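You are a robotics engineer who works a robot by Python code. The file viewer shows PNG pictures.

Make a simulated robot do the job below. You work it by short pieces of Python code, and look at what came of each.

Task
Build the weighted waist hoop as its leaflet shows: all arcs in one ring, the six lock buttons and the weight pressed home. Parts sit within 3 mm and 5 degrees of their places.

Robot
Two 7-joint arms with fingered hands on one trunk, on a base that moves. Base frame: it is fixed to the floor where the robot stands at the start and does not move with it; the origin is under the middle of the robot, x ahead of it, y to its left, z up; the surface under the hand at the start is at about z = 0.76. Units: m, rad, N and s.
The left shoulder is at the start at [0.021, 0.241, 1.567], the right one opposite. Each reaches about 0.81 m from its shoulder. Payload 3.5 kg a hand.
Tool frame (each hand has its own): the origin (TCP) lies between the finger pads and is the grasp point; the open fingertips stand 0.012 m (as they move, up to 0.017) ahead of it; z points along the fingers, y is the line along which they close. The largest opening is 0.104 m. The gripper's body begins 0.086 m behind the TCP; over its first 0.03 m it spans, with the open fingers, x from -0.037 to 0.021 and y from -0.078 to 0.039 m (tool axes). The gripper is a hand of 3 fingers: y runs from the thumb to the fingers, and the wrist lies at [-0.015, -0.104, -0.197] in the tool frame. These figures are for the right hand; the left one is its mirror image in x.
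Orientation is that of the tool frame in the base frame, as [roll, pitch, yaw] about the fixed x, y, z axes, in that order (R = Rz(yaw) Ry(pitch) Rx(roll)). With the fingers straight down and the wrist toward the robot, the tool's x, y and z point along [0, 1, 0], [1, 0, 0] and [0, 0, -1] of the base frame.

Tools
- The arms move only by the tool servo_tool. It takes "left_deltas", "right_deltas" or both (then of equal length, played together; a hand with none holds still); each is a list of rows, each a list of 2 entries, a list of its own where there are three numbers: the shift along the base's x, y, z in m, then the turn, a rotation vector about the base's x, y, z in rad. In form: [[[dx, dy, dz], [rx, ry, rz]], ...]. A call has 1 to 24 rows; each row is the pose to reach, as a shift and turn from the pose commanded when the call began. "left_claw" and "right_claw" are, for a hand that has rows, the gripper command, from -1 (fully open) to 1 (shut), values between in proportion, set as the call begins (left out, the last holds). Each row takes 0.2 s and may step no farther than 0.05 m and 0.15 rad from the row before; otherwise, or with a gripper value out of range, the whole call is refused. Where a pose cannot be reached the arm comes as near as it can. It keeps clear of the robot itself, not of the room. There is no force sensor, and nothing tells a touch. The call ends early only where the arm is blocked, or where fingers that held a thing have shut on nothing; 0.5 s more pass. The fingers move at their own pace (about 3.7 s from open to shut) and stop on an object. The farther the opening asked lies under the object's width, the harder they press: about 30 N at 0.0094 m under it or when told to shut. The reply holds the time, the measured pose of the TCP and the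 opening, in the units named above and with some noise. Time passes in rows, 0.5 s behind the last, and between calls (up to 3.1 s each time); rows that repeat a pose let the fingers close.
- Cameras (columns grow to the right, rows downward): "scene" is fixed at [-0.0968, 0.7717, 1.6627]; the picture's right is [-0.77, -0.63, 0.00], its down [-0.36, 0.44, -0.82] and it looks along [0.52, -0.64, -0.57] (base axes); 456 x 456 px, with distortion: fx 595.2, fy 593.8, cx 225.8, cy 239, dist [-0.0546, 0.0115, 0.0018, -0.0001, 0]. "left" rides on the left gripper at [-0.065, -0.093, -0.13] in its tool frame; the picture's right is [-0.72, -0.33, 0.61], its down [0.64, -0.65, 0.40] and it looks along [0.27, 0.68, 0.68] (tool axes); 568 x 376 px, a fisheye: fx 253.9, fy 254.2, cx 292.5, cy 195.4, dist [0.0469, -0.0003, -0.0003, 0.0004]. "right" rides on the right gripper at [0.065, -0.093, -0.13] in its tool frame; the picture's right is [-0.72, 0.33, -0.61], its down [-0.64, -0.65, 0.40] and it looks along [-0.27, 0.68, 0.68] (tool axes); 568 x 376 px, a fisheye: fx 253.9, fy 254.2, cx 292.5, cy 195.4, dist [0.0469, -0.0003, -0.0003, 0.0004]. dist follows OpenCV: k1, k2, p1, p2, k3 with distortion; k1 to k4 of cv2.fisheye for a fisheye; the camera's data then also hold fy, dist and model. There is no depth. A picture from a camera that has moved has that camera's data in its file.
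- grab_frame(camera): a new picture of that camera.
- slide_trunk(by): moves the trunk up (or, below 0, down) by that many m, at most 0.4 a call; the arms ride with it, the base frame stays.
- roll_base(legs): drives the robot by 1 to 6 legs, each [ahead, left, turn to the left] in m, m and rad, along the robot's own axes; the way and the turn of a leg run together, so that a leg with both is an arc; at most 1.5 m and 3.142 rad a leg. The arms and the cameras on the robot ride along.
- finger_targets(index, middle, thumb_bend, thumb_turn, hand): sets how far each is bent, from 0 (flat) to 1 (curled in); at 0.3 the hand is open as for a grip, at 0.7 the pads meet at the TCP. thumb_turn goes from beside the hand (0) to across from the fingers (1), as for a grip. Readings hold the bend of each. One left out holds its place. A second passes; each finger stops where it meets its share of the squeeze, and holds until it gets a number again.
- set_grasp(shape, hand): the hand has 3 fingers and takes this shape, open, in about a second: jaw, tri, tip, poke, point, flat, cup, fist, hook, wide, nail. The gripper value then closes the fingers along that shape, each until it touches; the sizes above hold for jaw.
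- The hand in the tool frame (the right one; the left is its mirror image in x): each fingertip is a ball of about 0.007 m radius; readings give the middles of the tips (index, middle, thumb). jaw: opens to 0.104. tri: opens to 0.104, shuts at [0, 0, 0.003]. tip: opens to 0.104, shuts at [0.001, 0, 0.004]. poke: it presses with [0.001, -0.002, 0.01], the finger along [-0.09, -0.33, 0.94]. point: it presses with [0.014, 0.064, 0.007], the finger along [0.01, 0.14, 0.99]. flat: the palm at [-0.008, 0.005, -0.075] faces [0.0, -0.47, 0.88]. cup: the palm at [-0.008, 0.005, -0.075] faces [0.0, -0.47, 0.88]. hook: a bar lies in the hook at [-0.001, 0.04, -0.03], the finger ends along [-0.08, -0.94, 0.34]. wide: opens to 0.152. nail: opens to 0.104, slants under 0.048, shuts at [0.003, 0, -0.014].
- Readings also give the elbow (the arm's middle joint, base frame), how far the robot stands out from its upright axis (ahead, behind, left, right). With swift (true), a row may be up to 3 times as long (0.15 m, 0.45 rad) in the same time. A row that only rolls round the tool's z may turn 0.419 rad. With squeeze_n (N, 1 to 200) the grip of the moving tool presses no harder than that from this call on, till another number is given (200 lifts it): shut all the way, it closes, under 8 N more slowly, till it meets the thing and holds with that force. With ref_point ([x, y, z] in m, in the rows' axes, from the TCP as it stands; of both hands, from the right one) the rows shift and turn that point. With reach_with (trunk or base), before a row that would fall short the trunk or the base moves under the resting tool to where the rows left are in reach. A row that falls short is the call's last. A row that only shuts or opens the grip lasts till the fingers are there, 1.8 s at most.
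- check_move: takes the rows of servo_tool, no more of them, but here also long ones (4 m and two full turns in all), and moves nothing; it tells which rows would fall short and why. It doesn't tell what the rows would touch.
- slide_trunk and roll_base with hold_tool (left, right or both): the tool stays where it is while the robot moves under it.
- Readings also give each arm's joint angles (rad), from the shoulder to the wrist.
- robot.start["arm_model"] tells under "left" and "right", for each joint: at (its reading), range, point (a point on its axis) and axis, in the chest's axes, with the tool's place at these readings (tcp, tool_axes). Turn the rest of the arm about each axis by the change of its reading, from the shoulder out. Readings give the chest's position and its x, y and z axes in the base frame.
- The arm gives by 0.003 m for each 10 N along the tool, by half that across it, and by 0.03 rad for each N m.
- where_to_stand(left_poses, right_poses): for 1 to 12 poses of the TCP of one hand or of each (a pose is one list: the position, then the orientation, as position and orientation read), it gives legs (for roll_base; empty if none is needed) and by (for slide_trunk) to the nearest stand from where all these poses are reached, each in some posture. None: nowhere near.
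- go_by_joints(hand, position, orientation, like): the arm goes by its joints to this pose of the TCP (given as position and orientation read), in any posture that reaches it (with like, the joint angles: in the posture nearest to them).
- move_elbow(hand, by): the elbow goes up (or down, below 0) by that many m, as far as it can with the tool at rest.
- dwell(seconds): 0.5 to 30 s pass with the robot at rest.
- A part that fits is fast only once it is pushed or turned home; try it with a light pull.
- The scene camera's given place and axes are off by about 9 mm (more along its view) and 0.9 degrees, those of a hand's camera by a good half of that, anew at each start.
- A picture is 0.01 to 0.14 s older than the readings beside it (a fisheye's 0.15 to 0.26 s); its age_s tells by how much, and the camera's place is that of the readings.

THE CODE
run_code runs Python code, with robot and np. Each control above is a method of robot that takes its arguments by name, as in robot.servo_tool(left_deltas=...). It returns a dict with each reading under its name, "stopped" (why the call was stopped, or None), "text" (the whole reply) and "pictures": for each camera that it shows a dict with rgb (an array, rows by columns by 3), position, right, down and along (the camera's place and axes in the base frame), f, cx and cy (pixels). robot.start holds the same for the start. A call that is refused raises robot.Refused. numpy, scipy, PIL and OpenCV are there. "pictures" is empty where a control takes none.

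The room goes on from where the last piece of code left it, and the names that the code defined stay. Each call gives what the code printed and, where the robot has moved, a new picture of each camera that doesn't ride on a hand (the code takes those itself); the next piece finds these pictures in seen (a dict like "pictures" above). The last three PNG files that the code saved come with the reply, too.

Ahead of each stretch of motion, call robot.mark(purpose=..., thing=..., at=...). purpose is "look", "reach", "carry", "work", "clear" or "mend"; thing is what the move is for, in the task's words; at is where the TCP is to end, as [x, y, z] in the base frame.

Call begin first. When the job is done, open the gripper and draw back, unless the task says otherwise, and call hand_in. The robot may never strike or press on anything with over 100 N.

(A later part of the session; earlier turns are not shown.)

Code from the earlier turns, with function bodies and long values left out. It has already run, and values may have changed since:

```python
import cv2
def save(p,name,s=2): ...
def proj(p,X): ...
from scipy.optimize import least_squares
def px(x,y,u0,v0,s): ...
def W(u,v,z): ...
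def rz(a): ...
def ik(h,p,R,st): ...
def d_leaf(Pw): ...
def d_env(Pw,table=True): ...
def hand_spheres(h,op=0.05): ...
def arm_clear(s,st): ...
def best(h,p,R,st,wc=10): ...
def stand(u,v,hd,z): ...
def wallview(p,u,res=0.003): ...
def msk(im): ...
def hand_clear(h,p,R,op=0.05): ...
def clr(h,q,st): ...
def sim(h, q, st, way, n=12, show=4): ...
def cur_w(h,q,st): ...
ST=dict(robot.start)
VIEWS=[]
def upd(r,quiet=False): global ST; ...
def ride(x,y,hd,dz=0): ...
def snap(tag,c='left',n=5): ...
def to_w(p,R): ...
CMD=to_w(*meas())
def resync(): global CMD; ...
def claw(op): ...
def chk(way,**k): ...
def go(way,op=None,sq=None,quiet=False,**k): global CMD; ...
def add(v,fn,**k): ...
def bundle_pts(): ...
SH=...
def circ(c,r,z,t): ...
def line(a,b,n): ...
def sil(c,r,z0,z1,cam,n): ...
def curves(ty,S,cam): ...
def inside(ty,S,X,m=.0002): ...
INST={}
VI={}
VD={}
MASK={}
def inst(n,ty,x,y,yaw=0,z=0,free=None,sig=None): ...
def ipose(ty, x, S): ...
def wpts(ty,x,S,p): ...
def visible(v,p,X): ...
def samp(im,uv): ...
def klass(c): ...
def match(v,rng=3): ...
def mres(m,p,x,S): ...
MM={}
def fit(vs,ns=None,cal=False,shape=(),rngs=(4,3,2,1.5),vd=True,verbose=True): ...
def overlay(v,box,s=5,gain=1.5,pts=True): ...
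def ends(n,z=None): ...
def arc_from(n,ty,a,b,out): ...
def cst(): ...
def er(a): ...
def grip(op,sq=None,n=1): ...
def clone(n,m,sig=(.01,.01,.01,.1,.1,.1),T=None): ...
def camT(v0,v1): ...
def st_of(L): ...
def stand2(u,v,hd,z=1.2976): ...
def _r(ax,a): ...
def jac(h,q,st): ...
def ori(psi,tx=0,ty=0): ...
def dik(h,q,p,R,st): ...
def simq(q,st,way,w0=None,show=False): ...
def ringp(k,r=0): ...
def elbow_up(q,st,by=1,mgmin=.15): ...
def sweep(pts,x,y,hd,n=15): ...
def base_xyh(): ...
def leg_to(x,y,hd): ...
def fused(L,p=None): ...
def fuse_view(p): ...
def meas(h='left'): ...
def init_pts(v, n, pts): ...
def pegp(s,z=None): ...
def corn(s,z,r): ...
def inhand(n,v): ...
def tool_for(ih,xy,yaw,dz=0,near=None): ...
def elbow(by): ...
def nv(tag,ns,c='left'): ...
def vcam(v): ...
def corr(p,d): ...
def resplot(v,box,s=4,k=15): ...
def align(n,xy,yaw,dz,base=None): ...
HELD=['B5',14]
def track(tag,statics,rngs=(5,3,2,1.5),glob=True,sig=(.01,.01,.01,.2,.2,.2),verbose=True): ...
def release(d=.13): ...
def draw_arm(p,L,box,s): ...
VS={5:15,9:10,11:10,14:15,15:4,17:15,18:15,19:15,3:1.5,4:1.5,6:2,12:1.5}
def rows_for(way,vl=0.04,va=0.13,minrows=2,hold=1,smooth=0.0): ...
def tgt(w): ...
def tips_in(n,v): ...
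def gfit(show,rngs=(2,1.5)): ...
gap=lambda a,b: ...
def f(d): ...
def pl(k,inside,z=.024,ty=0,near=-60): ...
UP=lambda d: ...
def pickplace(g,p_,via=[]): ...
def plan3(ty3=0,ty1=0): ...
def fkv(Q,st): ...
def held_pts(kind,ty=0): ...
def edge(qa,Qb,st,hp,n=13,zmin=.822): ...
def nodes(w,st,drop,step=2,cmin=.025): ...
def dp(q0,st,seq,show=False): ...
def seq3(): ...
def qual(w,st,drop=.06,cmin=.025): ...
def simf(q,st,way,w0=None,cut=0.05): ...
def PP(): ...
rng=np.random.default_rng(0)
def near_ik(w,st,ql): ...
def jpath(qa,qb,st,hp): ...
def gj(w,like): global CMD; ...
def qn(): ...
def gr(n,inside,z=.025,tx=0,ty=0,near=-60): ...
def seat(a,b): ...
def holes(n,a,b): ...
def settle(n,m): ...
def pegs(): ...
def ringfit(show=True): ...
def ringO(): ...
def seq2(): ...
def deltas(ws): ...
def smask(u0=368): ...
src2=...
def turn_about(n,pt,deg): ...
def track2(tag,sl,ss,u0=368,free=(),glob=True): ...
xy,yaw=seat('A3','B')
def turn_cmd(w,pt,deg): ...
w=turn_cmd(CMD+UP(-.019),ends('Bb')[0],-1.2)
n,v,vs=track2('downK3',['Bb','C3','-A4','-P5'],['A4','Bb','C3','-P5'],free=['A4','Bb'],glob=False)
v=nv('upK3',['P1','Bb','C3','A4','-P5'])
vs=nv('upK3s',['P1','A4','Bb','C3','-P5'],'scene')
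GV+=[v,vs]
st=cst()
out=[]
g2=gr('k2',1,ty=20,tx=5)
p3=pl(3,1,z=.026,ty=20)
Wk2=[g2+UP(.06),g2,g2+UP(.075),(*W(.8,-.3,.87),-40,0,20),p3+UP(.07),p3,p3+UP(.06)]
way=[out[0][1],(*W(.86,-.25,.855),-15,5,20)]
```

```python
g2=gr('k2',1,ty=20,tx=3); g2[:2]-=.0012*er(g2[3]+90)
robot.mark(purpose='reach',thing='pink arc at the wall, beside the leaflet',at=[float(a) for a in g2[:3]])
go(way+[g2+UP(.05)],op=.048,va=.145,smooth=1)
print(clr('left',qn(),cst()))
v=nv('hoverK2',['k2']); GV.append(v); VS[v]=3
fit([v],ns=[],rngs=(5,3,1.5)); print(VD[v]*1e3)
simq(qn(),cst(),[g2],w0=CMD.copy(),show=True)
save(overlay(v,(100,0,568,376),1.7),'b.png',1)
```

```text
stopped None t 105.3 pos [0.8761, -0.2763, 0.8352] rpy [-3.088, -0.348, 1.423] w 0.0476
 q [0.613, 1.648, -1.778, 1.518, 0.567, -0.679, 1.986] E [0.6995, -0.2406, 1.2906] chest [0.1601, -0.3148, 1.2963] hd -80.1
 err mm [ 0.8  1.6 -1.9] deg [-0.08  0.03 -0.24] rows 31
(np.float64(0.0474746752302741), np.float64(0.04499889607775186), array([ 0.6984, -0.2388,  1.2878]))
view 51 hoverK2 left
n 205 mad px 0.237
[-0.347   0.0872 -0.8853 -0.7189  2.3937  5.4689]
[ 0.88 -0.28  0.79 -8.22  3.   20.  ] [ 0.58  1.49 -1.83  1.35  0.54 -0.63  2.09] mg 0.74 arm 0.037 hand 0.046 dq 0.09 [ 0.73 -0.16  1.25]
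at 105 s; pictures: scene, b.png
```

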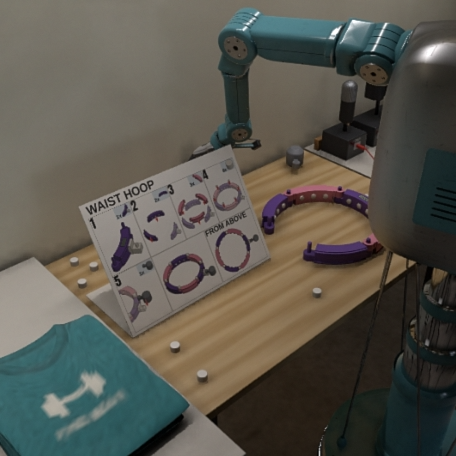

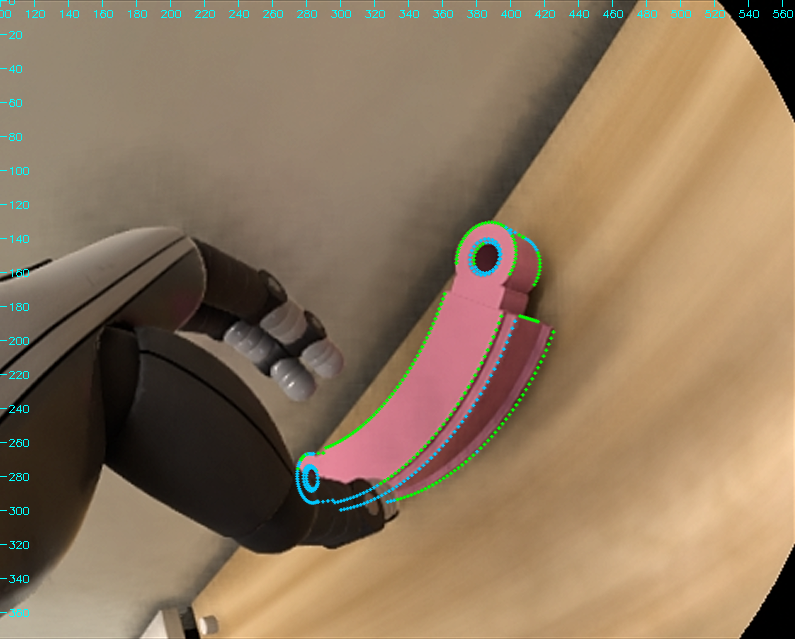

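```python
go([tgt(g2+UP(.001))],vl=.025,hold=0)
grip(0,30)
v=nv('gripK2',['K2']); clone('k2','K2',sig=(.01,.01,.002,.03,.03,.3)); HELD[:]=['K2',v]
fit([v],ns=['K2'],rngs=(6,4,3,1.5)); print(tips_in('K2',v))
p3=pl(3,1,z=.026,ty=20)
robot.mark(purpose='carry',thing='pink arc onto the pegs at the last gap',at=[float(a) for a in p3[:3]])
way=[g2+UP(.03),(*W(.87,-.22,.86),-10,0,20),(*W(.78,-.3,.868),-45,0,20),(*W(.64,-.24,.865),-95,0,20),p3+UP(.066)]
r=simq(qn(),cst(),way,w0=CMD.copy(),show=True)
ws=rows_for(way,vl=.03,va=.12,smooth=1); hp=held_pts('in',20); Hp=np.array([w[:3]+hp@ori(*w[3:]).T for w in ws]); print('held clear',d_leaf(Hp).min(),Hp[...,2].min(1).round(3))
if r[1]>.1 and r[2]>.02 and d_leaf(Hp).min()>.03 and ST['left_width']>.018:
    go(way,vl=.03,va=.12,smooth=1,hold=2)
    n,v,vs=track2('hoverK2',['Bb','C3','A4','P5','P1'],['A4','Bb','C3','-P5','P1']); holes(n,'Bb','C3'); VS[v]=2
    save(np.hstack([overlay(v,(190,40,440,330),3),cv2.resize(overlay(vs,(245,165,345,265),9),(870,870))]),'a.png',.85)
```

```text
stopped None t 106.4 pos [0.8761, -0.2786, 0.7909] rpy [-3.088, -0.348, 1.423] w 0.0476
 q [0.564, 1.494, -1.808, 1.356, 0.538, -0.63, 2.08] E [0.6945, -0.2588, 1.2495] chest [0.1601, -0.3148, 1.2963] hd -80.1
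 err mm [ 1.   0.6 -0.3] deg [-0.12  0.04 -0.19] rows 4
stopped None t 108.0 pos [0.8751, -0.2805, 0.7906] rpy [-3.091, -0.345, 1.423] w 0.0266
 q [0.564, 1.496, -1.808, 1.36, 0.531, -0.632, 2.084] E [0.6992, -0.2619, 1.2475] chest [0.1599, -0.3149, 1.2963] hd -80.1
 tips [[-0.0066, 0.022, 0.005], [0.0106, 0.022, 0.0039], [0.0004, -0.0177, 0.0023]] [0.59, 0.59, 0.6, 1.0]
view 52 gripK2 left
n 134 mad px 0.341
  K2 [ 0.8777 -0.2757  0.0032] [  2.64  -4.34 174.99] sd [0.47 0.44 0.57] [0.29 0.2  0.17]
[[-21.1429   8.6121  16.5959]
 [-22.6875  -7.4984  22.5388]
 [ 17.1368   0.7984  25.761 ]]
[ 0.88 -0.28  0.82 -8.22  3.   20.  ] [ 0.6   1.59 -1.79  1.46  0.56 -0.67  2.02] mg 0.78 arm 0.044 hand 0.046 dq 0.10 [ 0.73 -0.15  1.27]
[  0.83  -0.34   0.86 -10.     0.    20.  ] [ 0.69  1.67 -1.68  1.78  0.51 -0.99  1.99] mg 0.73 arm 0.057 hand 0.059 dq 0.12 [ 0.72 -0.14  1.29]
[  0.73  -0.41   0.87 -45.     0.    20.  ] [ 0.65  1.67 -1.7   2.13  0.02 -1.08  1.89] mg 0.38 arm 0.098 hand 0.098 dq 0.12 [ 0.72 -0.14  1.29]
[  0.6   -0.33   0.86 -95.     0.    20.  ] [ 0.36  1.68 -2.03  2.28 -1.07 -1.07  1.92] mg 0.23 arm 0.110 hand 0.074 dq 0.15 [ 0.72 -0.13  1.3 ]
[   0.59   -0.27    0.85 -103.51    0.     20.  ] [ 0.26  1.6  -2.16  2.15 -1.33 -1.19  2.01] mg 0.27 arm 0.118 hand 0.050 dq 0.15 [ 0.72 -0.13  1.28]
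held clear 0.045078143134416104 [0.779 0.798 0.814 0.827 0.835 0.838 0.84  0.841 0.843 0.843 0.844 0.843 0.843 0.842 0.842 0.842 0.841 0.838 0.833 0.831 0.83  0.83 ]
stopped None t 113.0 pos [0.5875, -0.2686, 0.8534] rpy [-3.137, -0.347, -0.234] w 0.0253
 q [0.298, 1.6, -2.203, 2.142, -1.326, -1.187, 2.012] E [0.6944, -0.2286, 1.2811] chest [0.1586, -0.3155, 1.2967] hd -80.1
 err mm [-0.1  0.4 -1. ] deg [0.2  0.1  0.16] rows 23
view 53 hoverK2 left
view 54 hoverK2s scene
[153, 121, 150, 151, 117, 129]
n 1616 mad px 0.173
  K2_53 [ 0.5918 -0.2712  0.0659] [-5.65 -2.16 79.36] sd [0.12 0.19 0.32] [0.26 0.21 0.13]
 inhand [-0.0039  0.0014  0.026 ] VD [-0.5  0.1  0.1  1.4 -0.1  1.2]
 hole-peg (rad,tan,z) mm Bb [ 2.8 -4.  42.2] C3 [-1.9 -4.1 34. ]
at 113 s; pictures: scene, a.png
```

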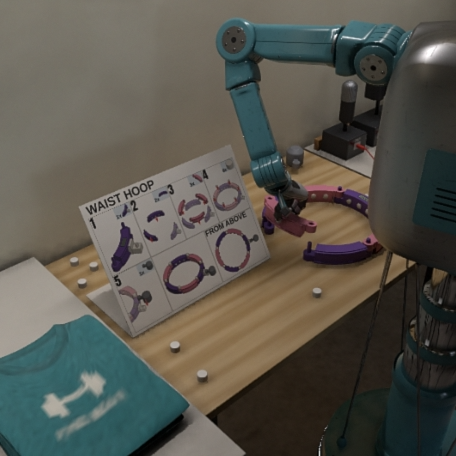

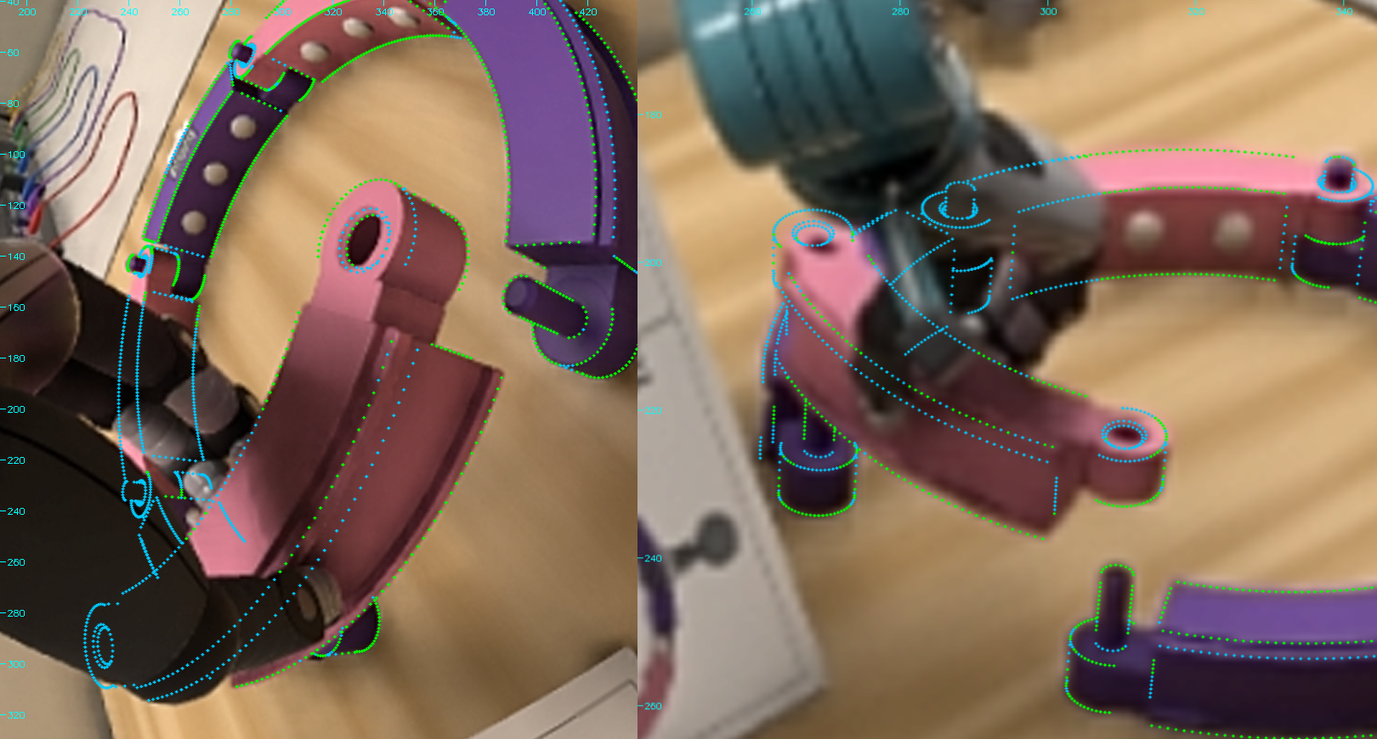

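```python
gfit([n,'A4','Bb','C3','P1','P5']); ringfit()
w=align(n,*seat('Bb','C3'),.038); print(w,w-CMD)
r=simq(qn(),cst(),[w,w+UP(-.038)],w0=CMD.copy(),show=True); c,rr=hand_spheres('left',.03); wd=w+UP(-.038); print((d_leaf(wd[:3]+c@ori(*wd[3:]).T)-rr).round(3))
go([w],vl=.008,va=.025)
n,v,vs=track2('lowK2',['Bb','C3','A4','P5','P1'],['A4','Bb','C3','-P5','P1']); holes(n,'Bb','C3')
save(np.hstack([overlay(v,(190,80,440,330),3.5),cv2.resize(overlay(vs,(250,190,325,265),12),(875,875))]),'a.png',.85)
```

```text
calL [-1.3 -2.8  9.4 -8.3 -4.1  4.2  0.2] ZT 0.7622
  K2_53 [ 0.5917 -0.2713  0.0659] [-5.53 -2.11 79.36] sd [0.23 0.29 0.35] [0.26 0.23 0.14]
  A4 [ 0.5169 -0.5602  0.    ] [   0.      0.   -104.14] sd [0.37 0.34 0.01] [0.01 0.01 0.21]
  Bb [ 0.6959 -0.3716  0.    ] [ 0.    0.   15.51] sd [0.24 0.29 0.01] [0.01 0.01 0.08]
  C3 [ 0.4431 -0.312   0.    ] [  0.     0.   135.46] sd [0.18 0.19 0.01] [0.01 0.01 0.06]
  P1 [ 0.6604 -0.5173  0.    ] [  0.     0.   -42.83] sd [0.31 0.28 0.01] [0.01 0.01 0.11]
  P5 [ 0.4074 -0.4568  0.    ] [   0.      0.   -162.51] sd [0.21 0.21 0.01] [0.01 0.01 0.05]
O [ 0.5519 -0.4146] a -103.53 radial [-1.   0.6 -1.2  1.7 -2.   1.2] tang [-0.3 -0.1  0.2 -0.1 -0.   0.4] gaps [149.9 150.  149.6]
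   off in frame of A [0.  0.  3.2 2.9 3.3 3.6]
[   0.5837   -0.2689    0.8265 -106.8151    5.097    16.585 ] [-0.0032 -0.0002 -0.0276 -3.3035  5.097  -3.415 ]
[   0.58   -0.27    0.83 -106.82    5.1    16.59] [ 0.33  1.58 -2.16  2.11 -1.24 -1.03  1.98] mg 0.40 arm 0.101 hand 0.039 dq 0.16 [ 0.72 -0.13  1.27]
[   0.58   -0.27    0.79 -106.82    5.1    16.59] [ 0.33  1.44 -2.16  1.97 -1.2  -1.06  2.02] mg 0.40 arm 0.083 hand 0.022 dq 0.16 [ 0.72 -0.15  1.23]
[0.083 0.063 0.048 0.042 0.045 0.115 0.105 0.088 0.088 0.028 0.041]
stopped None t 114.7 pos [0.5837, -0.271, 0.8263] rpy [-3.059, -0.289, -0.289] w 0.0253
 q [0.326, 1.571, -2.157, 2.103, -1.241, -1.033, 1.986] E [0.6946, -0.2339, 1.2677] chest [0.1586, -0.3154, 1.2967] hd -80.1
 err mm [-0.4 -0.6 -0.6] deg [-0.21  0.09  0.19] rows 8
view 55 lowK2 left
view 56 lowK2s scene
[150, 131, 98, 153, 95, 135]
n 1468 mad px 0.166
  K2_55 [ 0.5878 -0.27    0.039 ] [-0.05 -0.29 77.07] sd [0.15 0.24 0.34] [0.31 0.26 0.16]
 inhand [-0.0036  0.0014  0.0258] VD [-0.5  0.2 -0.2 -0.2 -0.8  0.3]
 hole-peg (rad,tan,z) mm Bb [-1.6 -0.2  9.9] C3 [-0.1 -0.2  9.1]
at 115 s; pictures: scene, a.png
```

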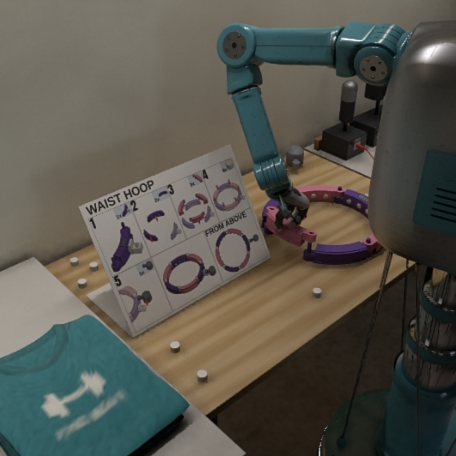

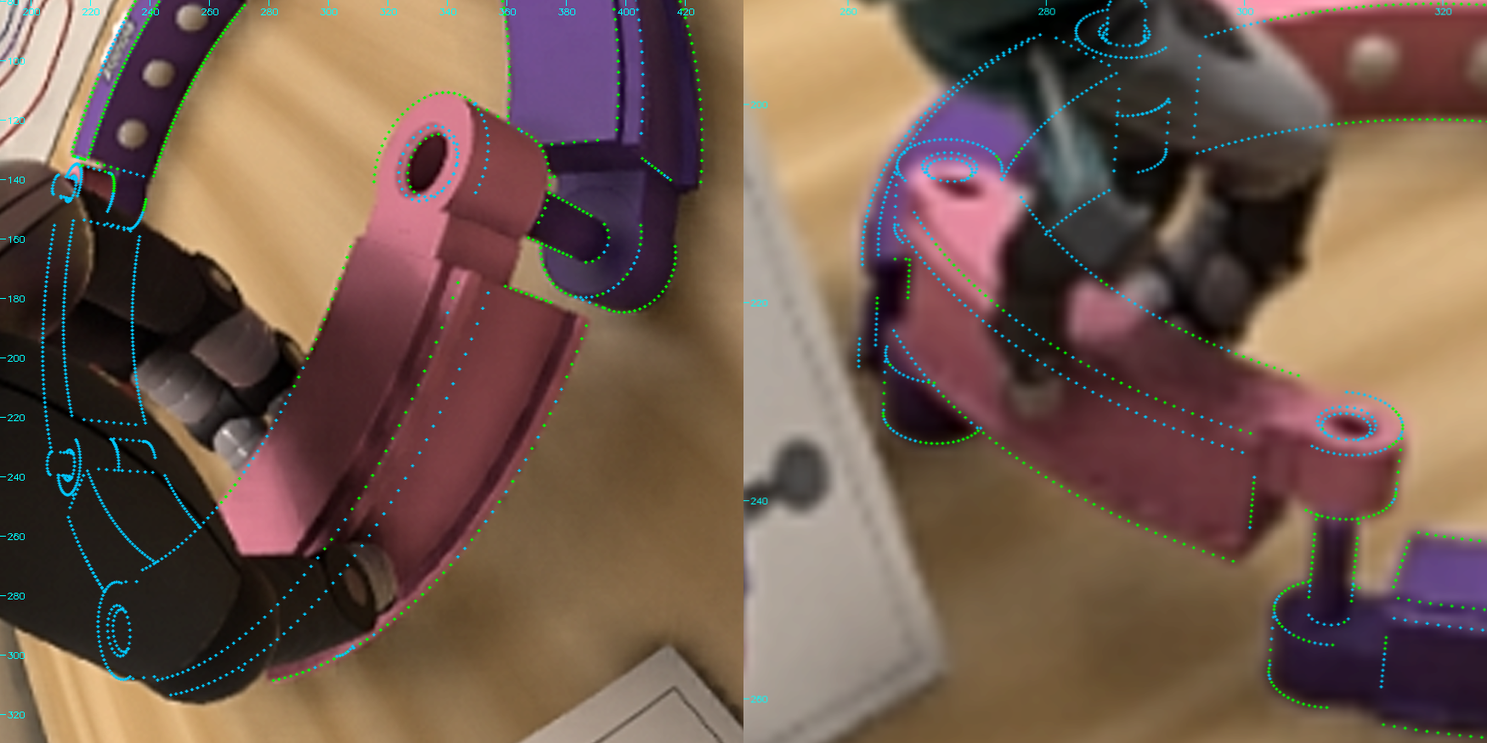

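```python
PTS={}
_match=match
def match(v,rng=3):
    out=_match(v,rng)
    for n,X,uv,sg in PTS.get(v,[]):
        out.append(dict(v=v,n=n,k=[],X=np.array([X,X],float),tg=np.array([uv,uv],float),N=np.eye(2),w=np.full(2,.5/sg)))
    return out
def mres(m,p,x,S):
    ty=INST[m['n']]['ty']
    if 'X' in m: R,t=ipose(ty,x,S); X=m['X']@R.T+t
    else: X=wpts(ty,x,S,p)[0][m['k']]
    return ((proj(p,X)-m['tg'])*m['N']).sum(1),X
def darkspot(v,uv,a=2.1,b=1.15):
    im=VIEWS[v]['rgb'][...,0].astype(float); u0,v0=int(round(uv[0])),int(round(uv[1])); U,V=np.meshgrid(np.arange(u0-4,u0+5),np.arange(v0-3,v0+4)); Z=im[V,U]; c=np.array(uv,float)
    for it in range(4):
        w=np.clip(3*(1.15-np.hypot((U-c[0])/3.8,(V-c[1])/2.0)),0,1)
        s=least_squares(lambda p:(w*(p[2]-p[3]*np.exp(-((U-p[0])/p[4])**2-((V-p[1])/p[5])**2)-Z)).ravel(),[*c,Z.max(),Z.max()-Z[3,4],a,b]); c=s.x[:2]
    return c
f=lambda x,y:px(x/.85-875,y/.85,250,190,875/75)
hf=darkspot(vs,f(962,184)); hn=darkspot(vs,f(1348,427)); print(hf,hn,f(962,184),f(1348,427))
PTS[vs]=[(n,pegp(-1,.0387),hf,.07),(n,pegp(1,.0387),hn,.07)]
def init2(n,items):
    I=INST[n]
    def g(x):
        R,t=ipose(I['ty'],x,SH); return np.r_[np.concatenate([(proj(vcam(v_),np.array(X)@R.T+t)-uv)/sg for v_,X,uv,sg in items]),(x-I['x0'])/I['sig']]
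    s=least_squares(g,I['x'],x_scale=1e-3); I['x']=s.x; print(s.fun.round(1),s.x[:3],np.degrees(s.x[3:]))
fl=lambda x,y:px(x/.85,y/.85,190,80,3.5)
init2(n,[(vs,pegp(-1,.0387),hf,.15),(vs,pegp(1,.0387),hn,.15),(v,pegp(1,.0385),fl(426,163),.4),(v,corn(1,.0394,.1353),fl(356,238),.5),(v,corn(1,.003,.169),fl(587,319),.5)])
holes(n,'Bb','C3')
fit([v,vs],ns=[n],rngs=(1.5,1.5,1.5)); holes(n,'Bb','C3'); print([(len(m['r']),np.mean(np.abs(m['r'])).round(3)) for m in MM[v]+MM[vs] if m['n']==n],tips_in(n,v))
src2=src2.replace("if m['n']==n: used=set(m['k'])","if m['n']==n: used|=set(m['k'])"); exec(src2[src2.index('def overlay'):src2.index('def ends')])
save(np.hstack([overlay(v,(190,80,440,330),3.5),cv2.resize(overlay(vs,(250,190,325,265),12),(875,875))]),'a.png',.8)
```

```text
[271.3872 208.4267] [310.8822 232.5547] [271.5513 208.0975] [310.4756 232.6017]
[ 0.1 -0.3  0.7 -0.  -0.5  1.3 -0.3 -0.7  1.2 -0.3  0.1  0.  -0.2  0.7 -0.  -0.1] [ 0.588  -0.2696  0.0366] [ 7.8889  0.0262 76.3417]
 hole-peg (rad,tan,z) mm Bb [-4.5 -0.6  1.8] C3 [-1.4 -0.7  6.7]
n 1468 mad px 0.156
  K2_55 [ 0.5878 -0.268   0.0379] [ 9.53 -0.2  76.19] sd [0.1  0.19 0.19] [0.2 0.1 0.1]
 hole-peg (rad,tan,z) mm Bb [-3.6 -0.   2.2] C3 [-0.2 -0.1  7.6]
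[(155, np.float64(0.276)), (116, np.float64(0.266)), (2, np.float64(0.045)), (2, np.float64(0.105))] [[-19.7309   8.8502  22.0918]
 [-19.0636  -7.3503  27.5566]
 [ 19.9549   2.476   23.0733]]
at 115 s; pictures: a.png
```

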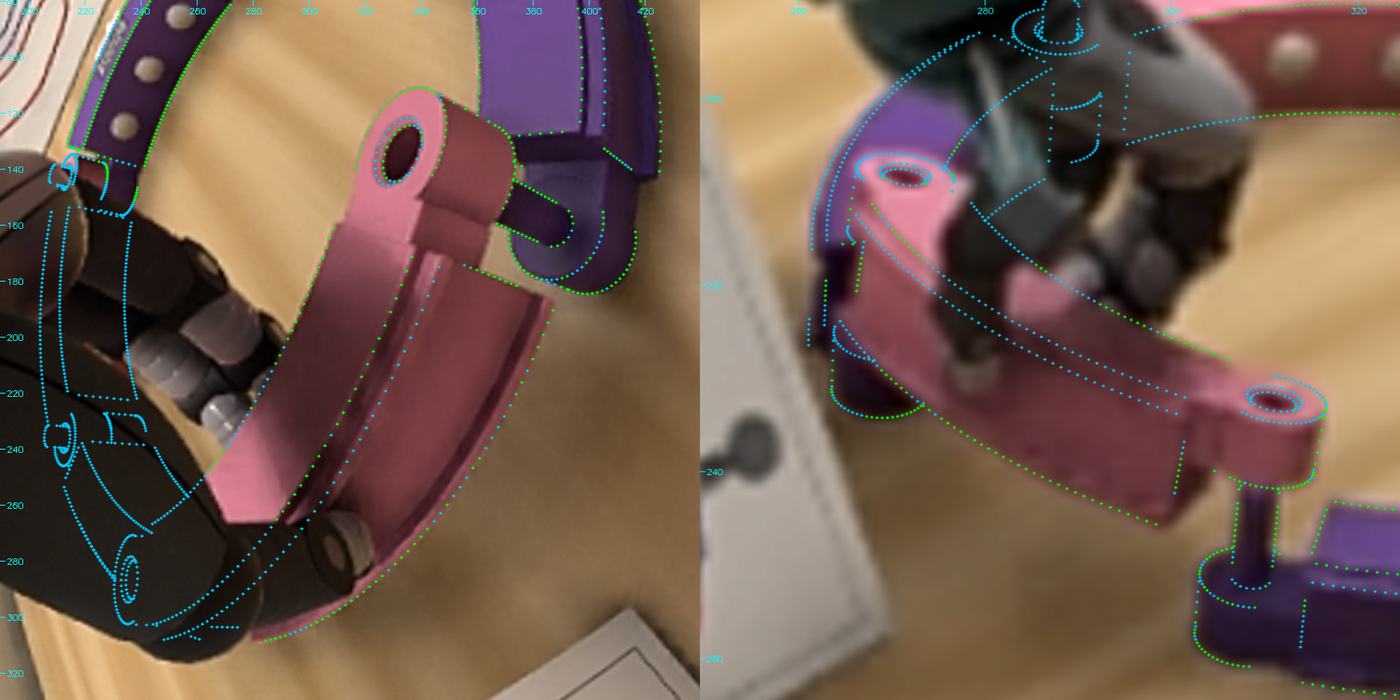

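```python
for k in (53,54): GV.remove(k)
def track3(tag,sl,ss,u0=368,free=(),glob=False,spots=(-1,1)):
    v=nv(tag,[]); n=HELD[0].split('_')[0]+'_%d'%v; clone(HELD[0],n,T=camT(HELD[1],v),sig=(.01,.01,.01,.2,.2,.2)); VI[v]=[n]+list(sl); HELD[:]=[n,v]
    vs=nv(tag+'s',[n]+list(ss),'scene'); MASK[vs]=smask(u0); R,t=ipose('pink',INST[n]['x'],SH); PTS[vs]=[]
    for s_ in spots:
        X=np.array(pegp(s_,.0387)); u=proj(vcam(vs),X@R.T+t); h=darkspot(vs,u); print(' spot',s_,(h-u).round(2)); PTS[vs].append((n,X,h,.07))
    fit([v,vs],ns=[n]+list(free),rngs=(4,3,2,1.5,1.5)); print([(len(m['r']),float(np.mean(np.abs(m['r'])).round(2))) for m in MM[v]+MM[vs] if m['n']==n],'VD',(VD[v]*1e3).round(1))
    if glob: GV.extend([v,vs])
    return n,v,vs
w=align(n,*seat('Bb','C3'),.034); print(w-CMD)
go([w],vl=.008,va=.025)
n,v,vs=track3('lowK2b',['Bb','C3','A4','P5','P1'],['A4','Bb','C3','-P5','P1']); holes(n,'Bb','C3')
save(np.hstack([overlay(v,(190,80,440,330),3.5),cv2.resize(overlay(vs,(250,190,325,265),12),(875,875))]),'a.png',.8)
c,rr=hand_spheres('left',.03); wd=CMD+UP(-.034); print((d_leaf(wd[:3]+c@ori(*wd[3:]).T)-rr).round(3))
```

```text
[-0.0002  0.0032 -0.0041  4.4253 -9.704   2.3352]
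stopped None t 117.0 pos [0.5839, -0.2647, 0.823] rpy [3.059, -0.329, -0.213] w 0.0255
 q [0.244, 1.45, -2.203, 1.974, -1.368, -1.299, 2.128] E [0.6915, -0.2374, 1.2349] chest [0.1586, -0.3154, 1.2967] hd -80.1
 err mm [-0.1  0.7  0. ] deg [-0.05  0.06  0.14] rows 11
view 57 lowK2b left
view 58 lowK2bs scene
 spot -1 [1212.84   -0.81]
 spot 1 [-0.89  0.37]
n 1521 mad px 0.178
  K2_57 [ 0.5884 -0.2682  0.0341] [-0.   -0.62 75.53] sd [0.11 0.22 0.18] [0.19 0.11 0.14]
[(155, 0.32), (114, 0.44), (2, 606.03), (2, 0.08)] VD [-0.7 -0.3  0.8 -1.5  1.8  1.2]
 hole-peg (rad,tan,z) mm Bb [-1.8  0.4  5.4] C3 [3.8 0.3 3.8]
[0.08  0.062 0.046 0.035 0.036 0.11  0.102 0.079 0.081 0.022 0.039]
at 117 s; pictures: scene, a.png
```

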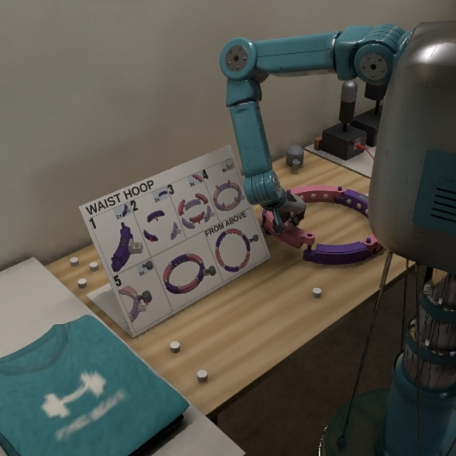

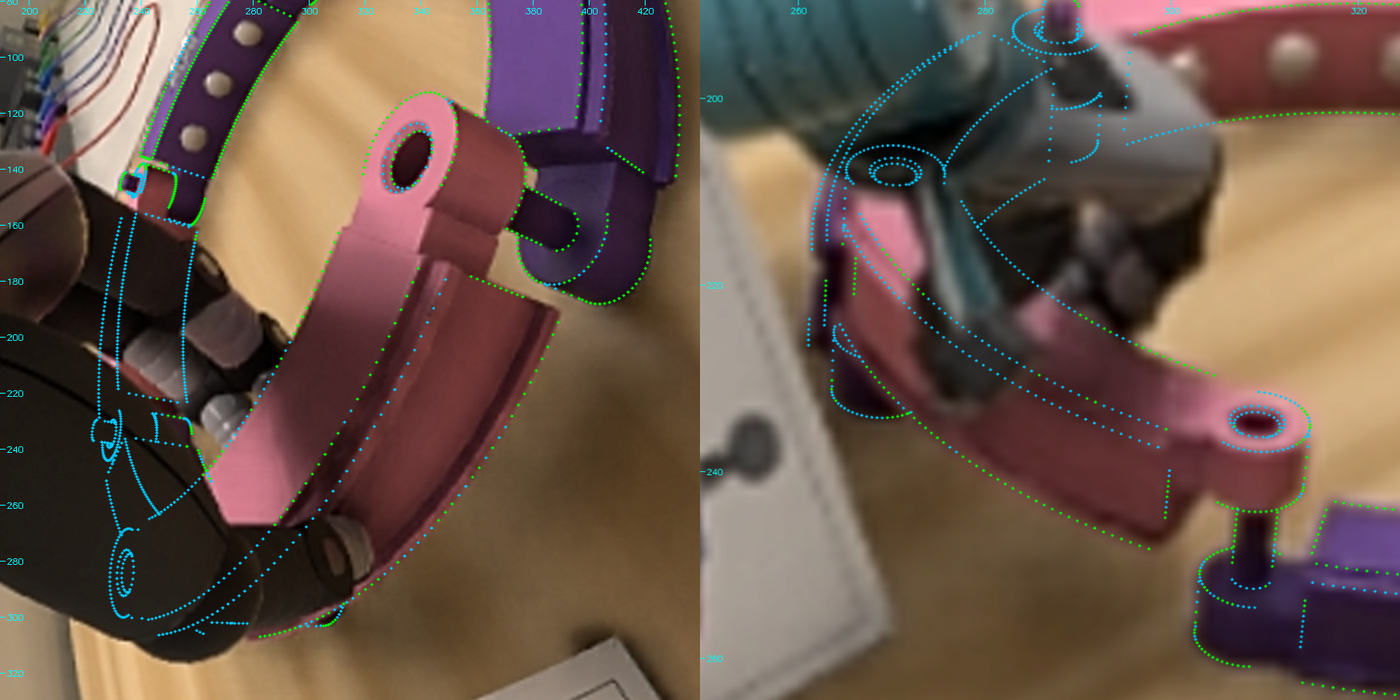

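```python
PTS[vs]=PTS[vs][1:]; VS[v]=3
MASK[vs][195:234,268:288]=True; MASK[vs][195:212,260:290]=True
fit([v,vs],ns=[n],rngs=(2,1.5,1.5)); holes(n,'Bb','C3'); print([(len(m['r']),float(np.mean(np.abs(m['r'])).round(2))) for m in MM[v]+MM[vs] if m['n']==n],VD[v]*1e3,tips_in(n,v))
for nn,vv in [('K2_55',55),(n,v)]:
    R,t=ipose('pink',INST[nn]['x'],SH); print(proj(vcam(vv),np.array(corn(-1,.003,.169))@R.T+t))
save(np.hstack([resplot(v,(250,100,410,320),4),np.vstack([overlay(55,(255,270,335,325),8),overlay(v,(255,270,335,325),8)])]),'a.png',.9)
```

```text
n 1503 mad px 0.173
  K2_57 [ 0.5882 -0.2682  0.0341] [ 0.32 -0.46 75.34] sd [0.13 0.23 0.25] [0.21 0.15 0.15]
 hole-peg (rad,tan,z) mm Bb [-2.2  0.6  5. ] C3 [3.8 0.4 4. ]
[(157, 0.32), (96, 0.42), (2, 0.06)] [-1.0327 -0.6055  0.6681 -2.381   2.4866  2.1074] [[-19.5458   8.5075  22.2219]
 [-18.2778  -7.8999  29.788 ]
 [ 21.4011   3.9097  22.8609]]
[283.0858 308.6609]
[281.5714 306.7608]
at 117 s; pictures: a.png
```

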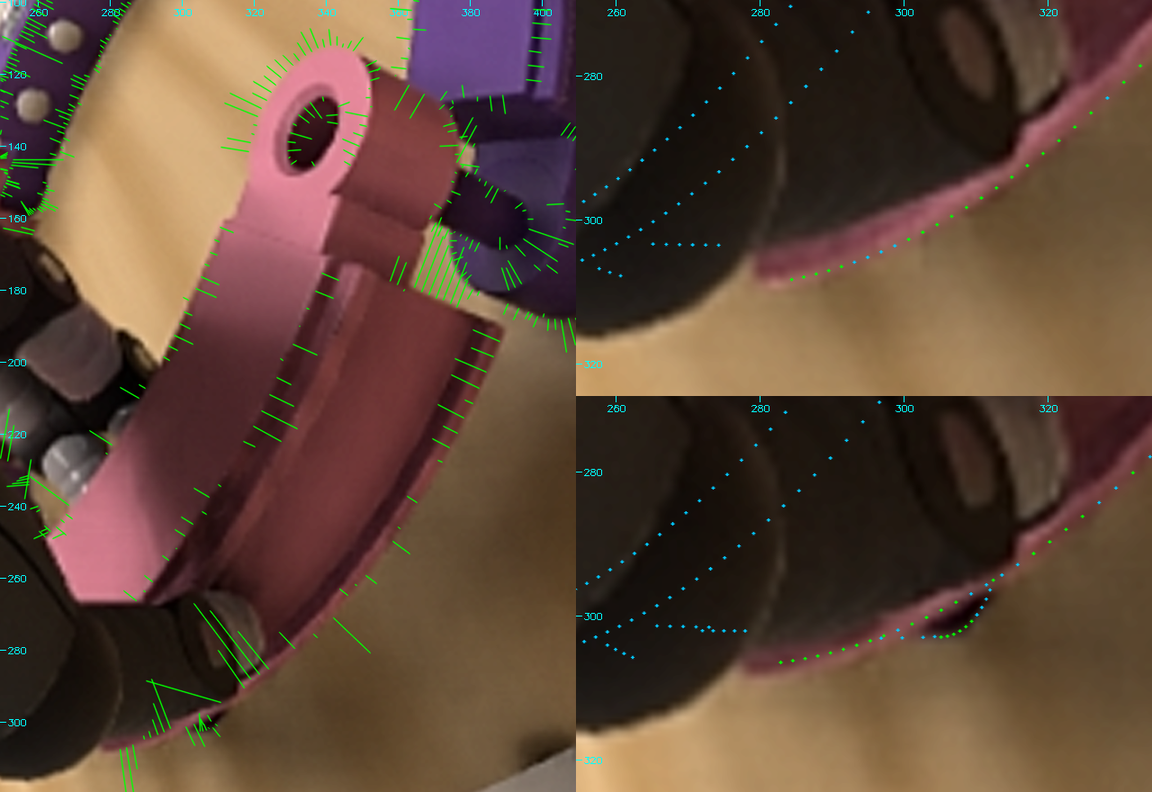

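```python
xy,yaw=seat('Bb','C3'); w=align(n,xy-.0002*er(yaw),yaw-.2,.0325); print(w-CMD)
go([w],vl=.003,va=.01)
mk=MASK[vs]
def smask(u0=368): return mk.copy()
n,v,vs=track3('lowK2c',['Bb','C3','A4','P5','P1'],['A4','Bb','C3','-P5','P1'],spots=(1,)); holes(n,'Bb','C3')
save(np.hstack([overlay(v,(240,100,420,320),4),cv2.resize(overlay(vs,(255,200,320,265),12),(880,880))]),'a.png',.8)
```

```text
[-0.0006 -0.001  -0.0016  2.2505 -0.4328 -0.3839]
stopped None t 118.5 pos [0.582, -0.2667, 0.8198] rpy [3.056, -0.323, -0.177] w 0.0254
 q [0.237, 1.436, -2.196, 1.974, -1.342, -1.316, 2.143] E [0.689, -0.2358, 1.2308] chest [0.1586, -0.3154, 1.2967] hd -80.1
 err mm [-0.6  0.6 -1. ] deg [0.13 0.02 0.04] rows 7
view 59 lowK2c left
view 60 lowK2cs scene
 spot 1 [ 0.15 -0.39]
n 1493 mad px 0.168
  K2_59 [ 0.5871 -0.2701  0.0318] [-0.28 -0.17 77.59] sd [0.13 0.23 0.23] [0.2  0.15 0.16]
[(158, 0.29), (100, 0.38), (2, 0.07)] VD [-1.3 -0.   0.2  1.4 -0.5  0.8]
 hole-peg (rad,tan,z) mm Bb [-1.1  0.3  2.7] C3 [-1.   0.3  2.1]
at 119 s; pictures: scene, a.png
```

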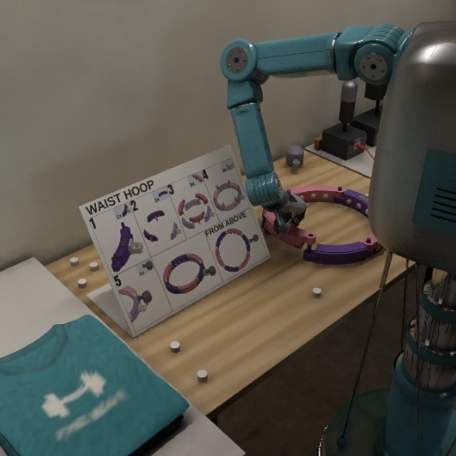

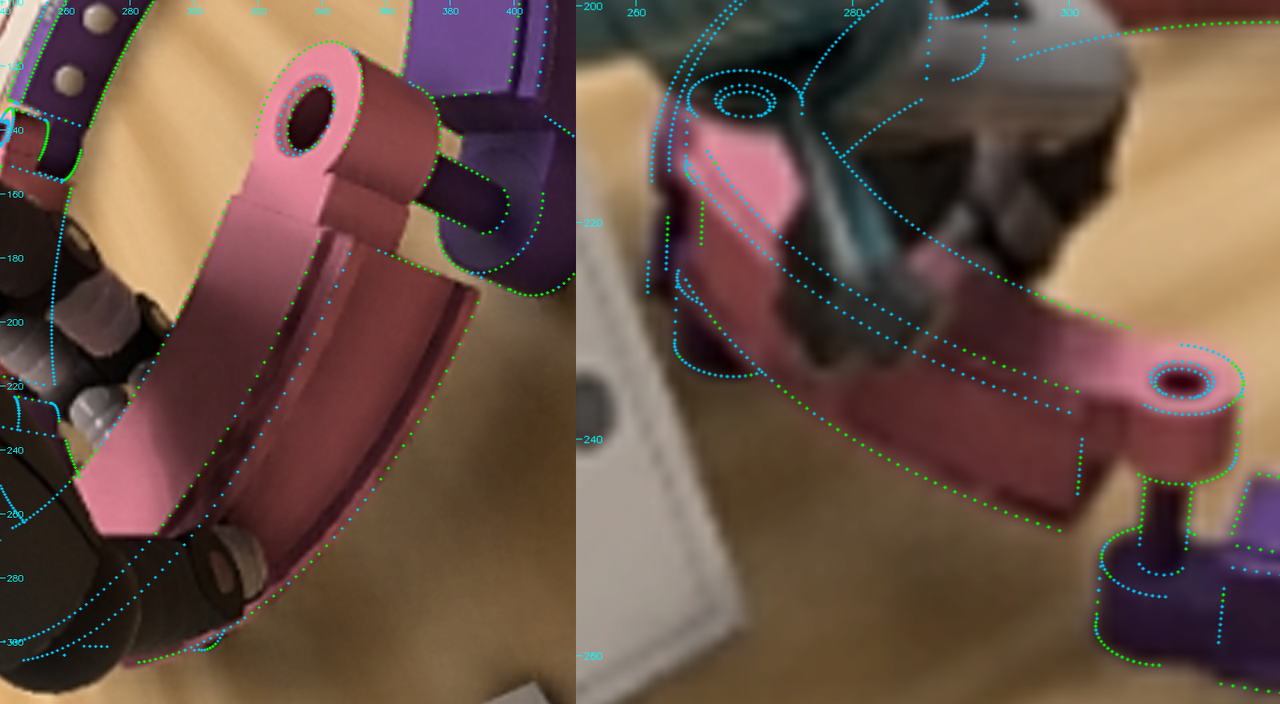

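```python
w=CMD+np.r_[.0008*er(yaw),-.0005,0,0,0]
go([w,w+UP(-.011)],vl=.0025,va=.008)
settle('Bb','Bc'); settle('C3','C4')
n,v,vs=track3('inK2',['Bc','C4','A4','P5','P1'],['A4','Bc','C4','-P5','P1'],spots=(1,),free=['C4']); holes(n,'Bc','C4')
save(np.hstack([overlay(v,(240,100,420,320),4),cv2.resize(overlay(vs,(255,200,320,265),12),(880,880))]),'a.png',.7)
```

```text
stopped None t 120.2 pos [0.5829, -0.2665, 0.8094] rpy [3.054, -0.325, -0.178] w 0.0253
 q [0.232, 1.398, -2.189, 1.934, -1.326, -1.321, 2.15] E [0.6843, -0.2396, 1.2178] chest [0.1585, -0.3155, 1.2967] hd -80.1
 err mm [-0.8 -0.8 -0.5] deg [ 0.02 -0.09 -0.12] rows 8
view 61 inK2 left
view 62 inK2s scene
 spot 1 [-0.02  1.13]
n 1334 mad px 0.171
  K2_61 [ 0.5884 -0.2697  0.0209] [-0.96 -3.23 77.92] sd [0.16 0.27 0.25] [0.2  0.16 0.15]
  C4 [ 0.443  -0.3116  0.    ] [  0.     0.   135.53] sd [0.12 0.17 0.01] [0.01 0.01 0.08]
[(151, 0.24), (60, 0.38), (2, 0.06)] VD [-0.5  0.1 -0.2 -0.2 -0.8 -0.4]
 hole-peg (rad,tan,z) mm Bc [-0.   0.2 -4.1] C4 [ -1.2  -0.3 -12.9]
at 120 s; pictures: scene, a.png
```

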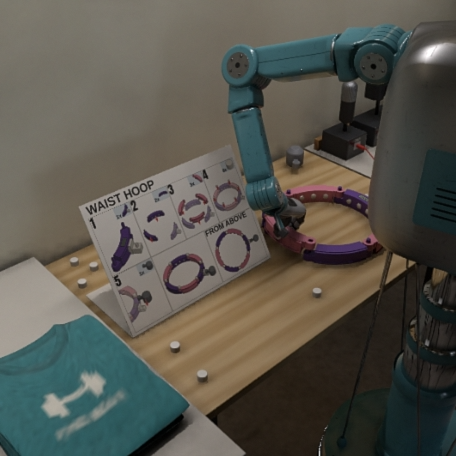

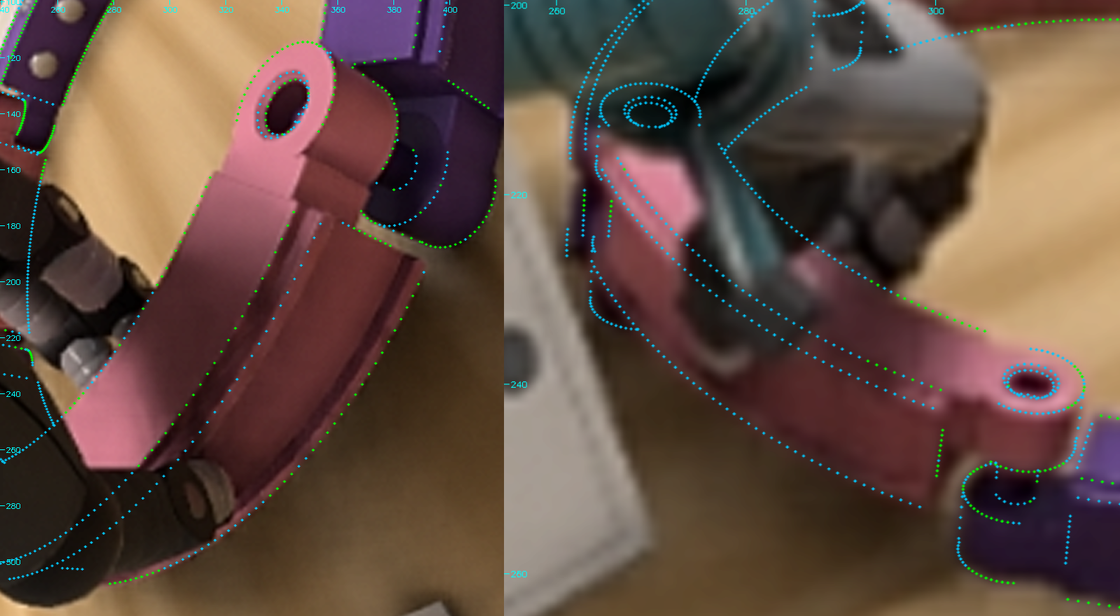

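```python
robot.mark(purpose='work',thing='pink arc down onto its pegs',at=[float(CMD[0]),float(CMD[1]),.788])
w=align(n,*seat('Bc','C4'),.013); print(w-CMD)
go([w],vl=.004,va=.02)
n,v,vs=track3('in2K2',['Bc','C4','A4','P5','P1'],['A4','Bc','C4','-P5','P1'],spots=(),free=['C4']); holes(n,'Bc','C4')
save(np.hstack([overlay(v,(240,100,420,320),4),cv2.resize(overlay(vs,(255,200,320,265),12),(880,880))]),'a.png',.6)
```

```text
[ 0.0006  0.0005 -0.0076 -0.5647  0.3932 -3.3455]
stopped None t 121.5 pos [0.5835, -0.2648, 0.8008] rpy [3.058, -0.263, -0.183] w 0.0253
 q [0.243, 1.405, -2.185, 1.894, -1.363, -1.257, 2.241] E [0.6882, -0.2403, 1.2216] chest [0.1586, -0.3155, 1.2967] hd -80.1
 err mm [-0.2  0.  -0.7] deg [-0.17  0.13  0.2 ] rows 6
view 63 in2K2 left
view 64 in2K2s scene
n 1356 mad px 0.176
  K2_63 [ 0.5869 -0.267   0.0124] [ 0.18  1.79 78.09] sd [0.19 0.33 0.29] [0.2  0.2  0.22]
  C4 [ 0.4435 -0.3113  0.    ] [  0.     0.   135.57] sd [0.14 0.22 0.01] [0.01 0.01 0.08]
[(150, 0.24), (56, 0.35)] VD [-0.  -0.   0.1 -0.2 -0.7  1.8]
 hole-peg (rad,tan,z) mm Bc [  2.5   0.3 -19.4] C4 [  0.5   0.4 -14.7]
at 122 s; pictures: scene, a.png
```

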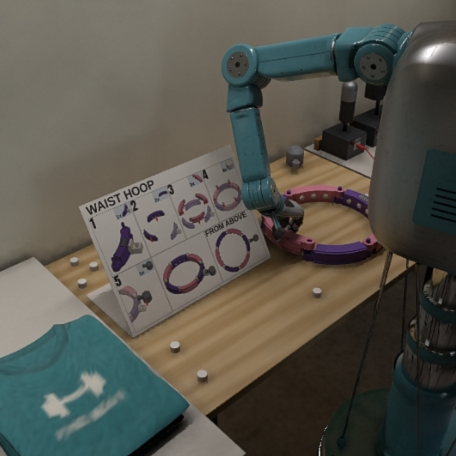

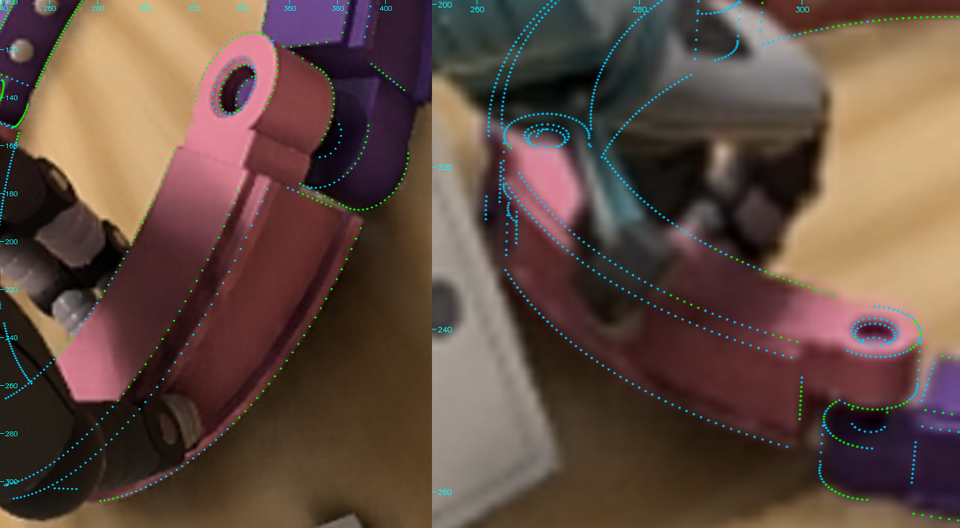

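```python
w=align(n,ringp(3),ringO()[1]+180-1.5,.001); print(w-CMD)
go([w,w+UP(-.0015)],vl=.004,va=.015)
n,v,vs=track3('downK2',['Bc','C4','A4','P5','P1'],['A4','Bc','C4','-P5','P1'],spots=(),free=['C4']); holes(n,'Bc','C4')
save(np.hstack([overlay(v,(240,100,420,320),4),cv2.resize(overlay(vs,(255,200,320,265),12),(880,880))]),'a.png',.6)
```

```text
[-0.0007 -0.0014 -0.0115 -3.1685  0.159   1.7921]
stopped None t 123.2 pos [0.5832, -0.2669, 0.7882] rpy [3.061, -0.292, -0.237] w 0.0253
 q [0.237, 1.363, -2.178, 1.845, -1.361, -1.253, 2.203] E [0.6842, -0.2446, 1.2105] chest [0.1585, -0.3155, 1.2967] hd -80.1
 err mm [-0.3  0.1 -0.5] deg [0.05 0.26 0.27] rows 8
view 65 downK2 left
view 66 downK2s scene
n 1261 mad px 0.158
  K2_65 [ 0.5861 -0.2699 -0.0006] [-0.19  0.71 75.88] sd [0.2  0.4  0.32] [0.24 0.23 0.27]
  C4 [ 0.4431 -0.3112  0.    ] [  0.     0.   135.91] sd [0.15 0.23 0.01] [0.01 0.01 0.08]
[(121, 0.25), (67, 0.38)] VD [-0.4 -0.4  0.   0.5 -0.2 -0. ]
 hole-peg (rad,tan,z) mm Bc [ -3.4   1.7 -30.8] C4 [  0.1   1.  -29.1]
at 123 s; pictures: scene, a.png
```

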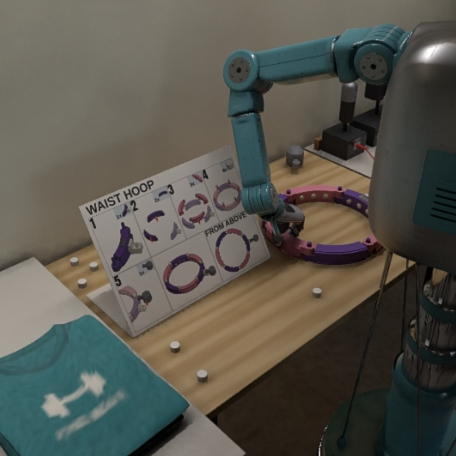

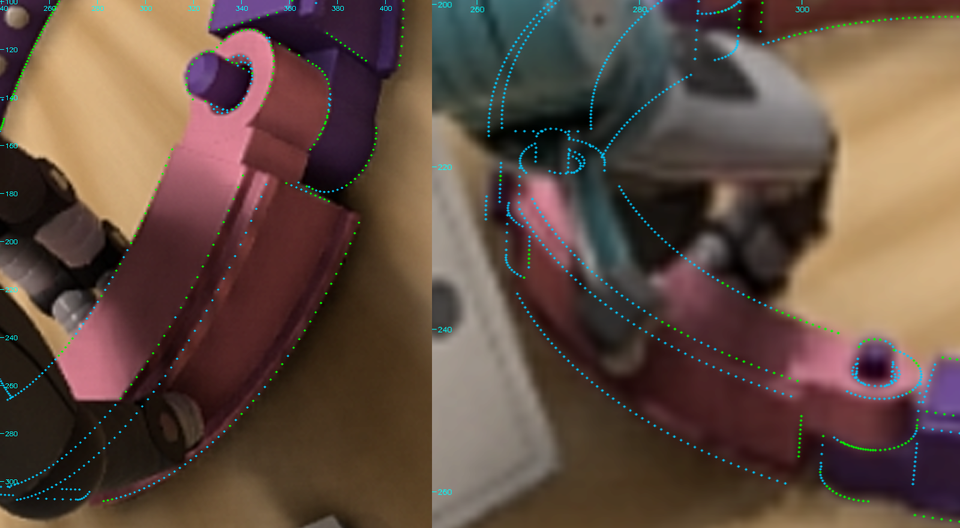

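```python
go([CMD+UP(-.001)],minrows=1,hold=0,quiet=True)
robot.mark(purpose='clear',thing='pink arc',at=[.56,-.26,.88])
grip(.048)
go([CMD+UP(.045),(.55,-.255,.88,-95,0,8)],vl=.035,smooth=.5,hold=2)
settle(n,'P3'); 
for a,b in [('A4','A5'),('Bc','Bd'),('C4','C5'),('P1','P1b'),('P5','P5b')]: settle(a,b)
RING=['A5','Bd','C5']; PINK=['P1b','P3','P5b']
def smask(u0=368):
    m=np.zeros((456,456),bool); m[:,u0:]=True; return m
v=nv('upK2',RING+PINK); VS[v]=2; vs=nv('upK2s',RING+PINK+['b1','b2','b3'],'scene'); MASK[vs]=smask(); GV+=[v,vs]; RV=[v,vs]
fit(RV,ns=RING+PINK,rngs=(4,3,2,1.5)); ringfit()
save(overlay(v,(150,0,568,376),2.2),'a.png',1)
```

```text
err mm [-0.3 -0.2  0.2] deg [-0.03  0.23  0.25] rows 1
stopped None t 125.0 pos [0.5825, -0.2664, 0.7876] rpy [3.064, -0.292, -0.239] w 0.0476
 q [0.237, 1.36, -2.176, 1.841, -1.361, -1.253, 2.204] E [0.6862, -0.2444, 1.2055] chest [0.1585, -0.3155, 1.2967] hd -80.1
 tips [[-0.0047, 0.0313, 0.0041], [0.0116, 0.0311, 0.0043], [0.0006, -0.0323, 0.003]] [0.51, 0.52, 0.53, 1.0]
stopped None t 126.5 pos [0.5496, -0.2552, 0.8781] rpy [3.139, -0.141, -0.085] w 0.0476
 q [0.22, 1.676, -2.171, 2.257, -1.379, -1.131, 2.204] E [0.6924, -0.2228, 1.3017] chest [0.1586, -0.3155, 1.2967] hd -80.1
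 err mm [-0.2 -1.2 -1.9] deg [-0.18 -0.15  0.04] rows 7
view 67 upK2 left
view 68 upK2s scene
n 1494 mad px 0.134
  A5 [ 0.5168 -0.5605  0.    ] [   0.      0.   -104.11] sd [0.48 0.34 0.01] [0.01 0.01 0.24]
  Bd [ 0.6952 -0.3731  0.    ] [ 0.    0.   16.14] sd [0.49 1.04 0.01] [0.01 0.01 0.33]
  C5 [ 0.4432 -0.3116  0.    ] [  0.     0.   135.73] sd [0.29 0.28 0.01] [0.01 0.01 0.12]
  P1b [ 0.66   -0.5184  0.    ] [  0.     0.   -43.44] sd [0.57 1.06 0.01] [0.01 0.01 0.86]
  P3 [ 0.587  -0.2696  0.    ] [ 0.    0.   76.22] sd [0.31 0.25 0.01] [0.01 0.01 0.12]
  P5b [ 0.4076 -0.457   0.    ] [   0.      0.   -162.69] sd [0.32 0.38 0.01] [0.01 0.01 0.14]
O [ 0.5518 -0.4151] a -103.67 radial [-1.2  0.4 -0.7 -0.2 -0.9  0.8] tang [-0.   0.4 -0.3  0.2 -0.1 -0.1] gaps [149.2 149.2 149.9]
   off in frame of A [0.  0.  2.3 2.8 2.7 2.8]
at 127 s; pictures: scene, a.png
```

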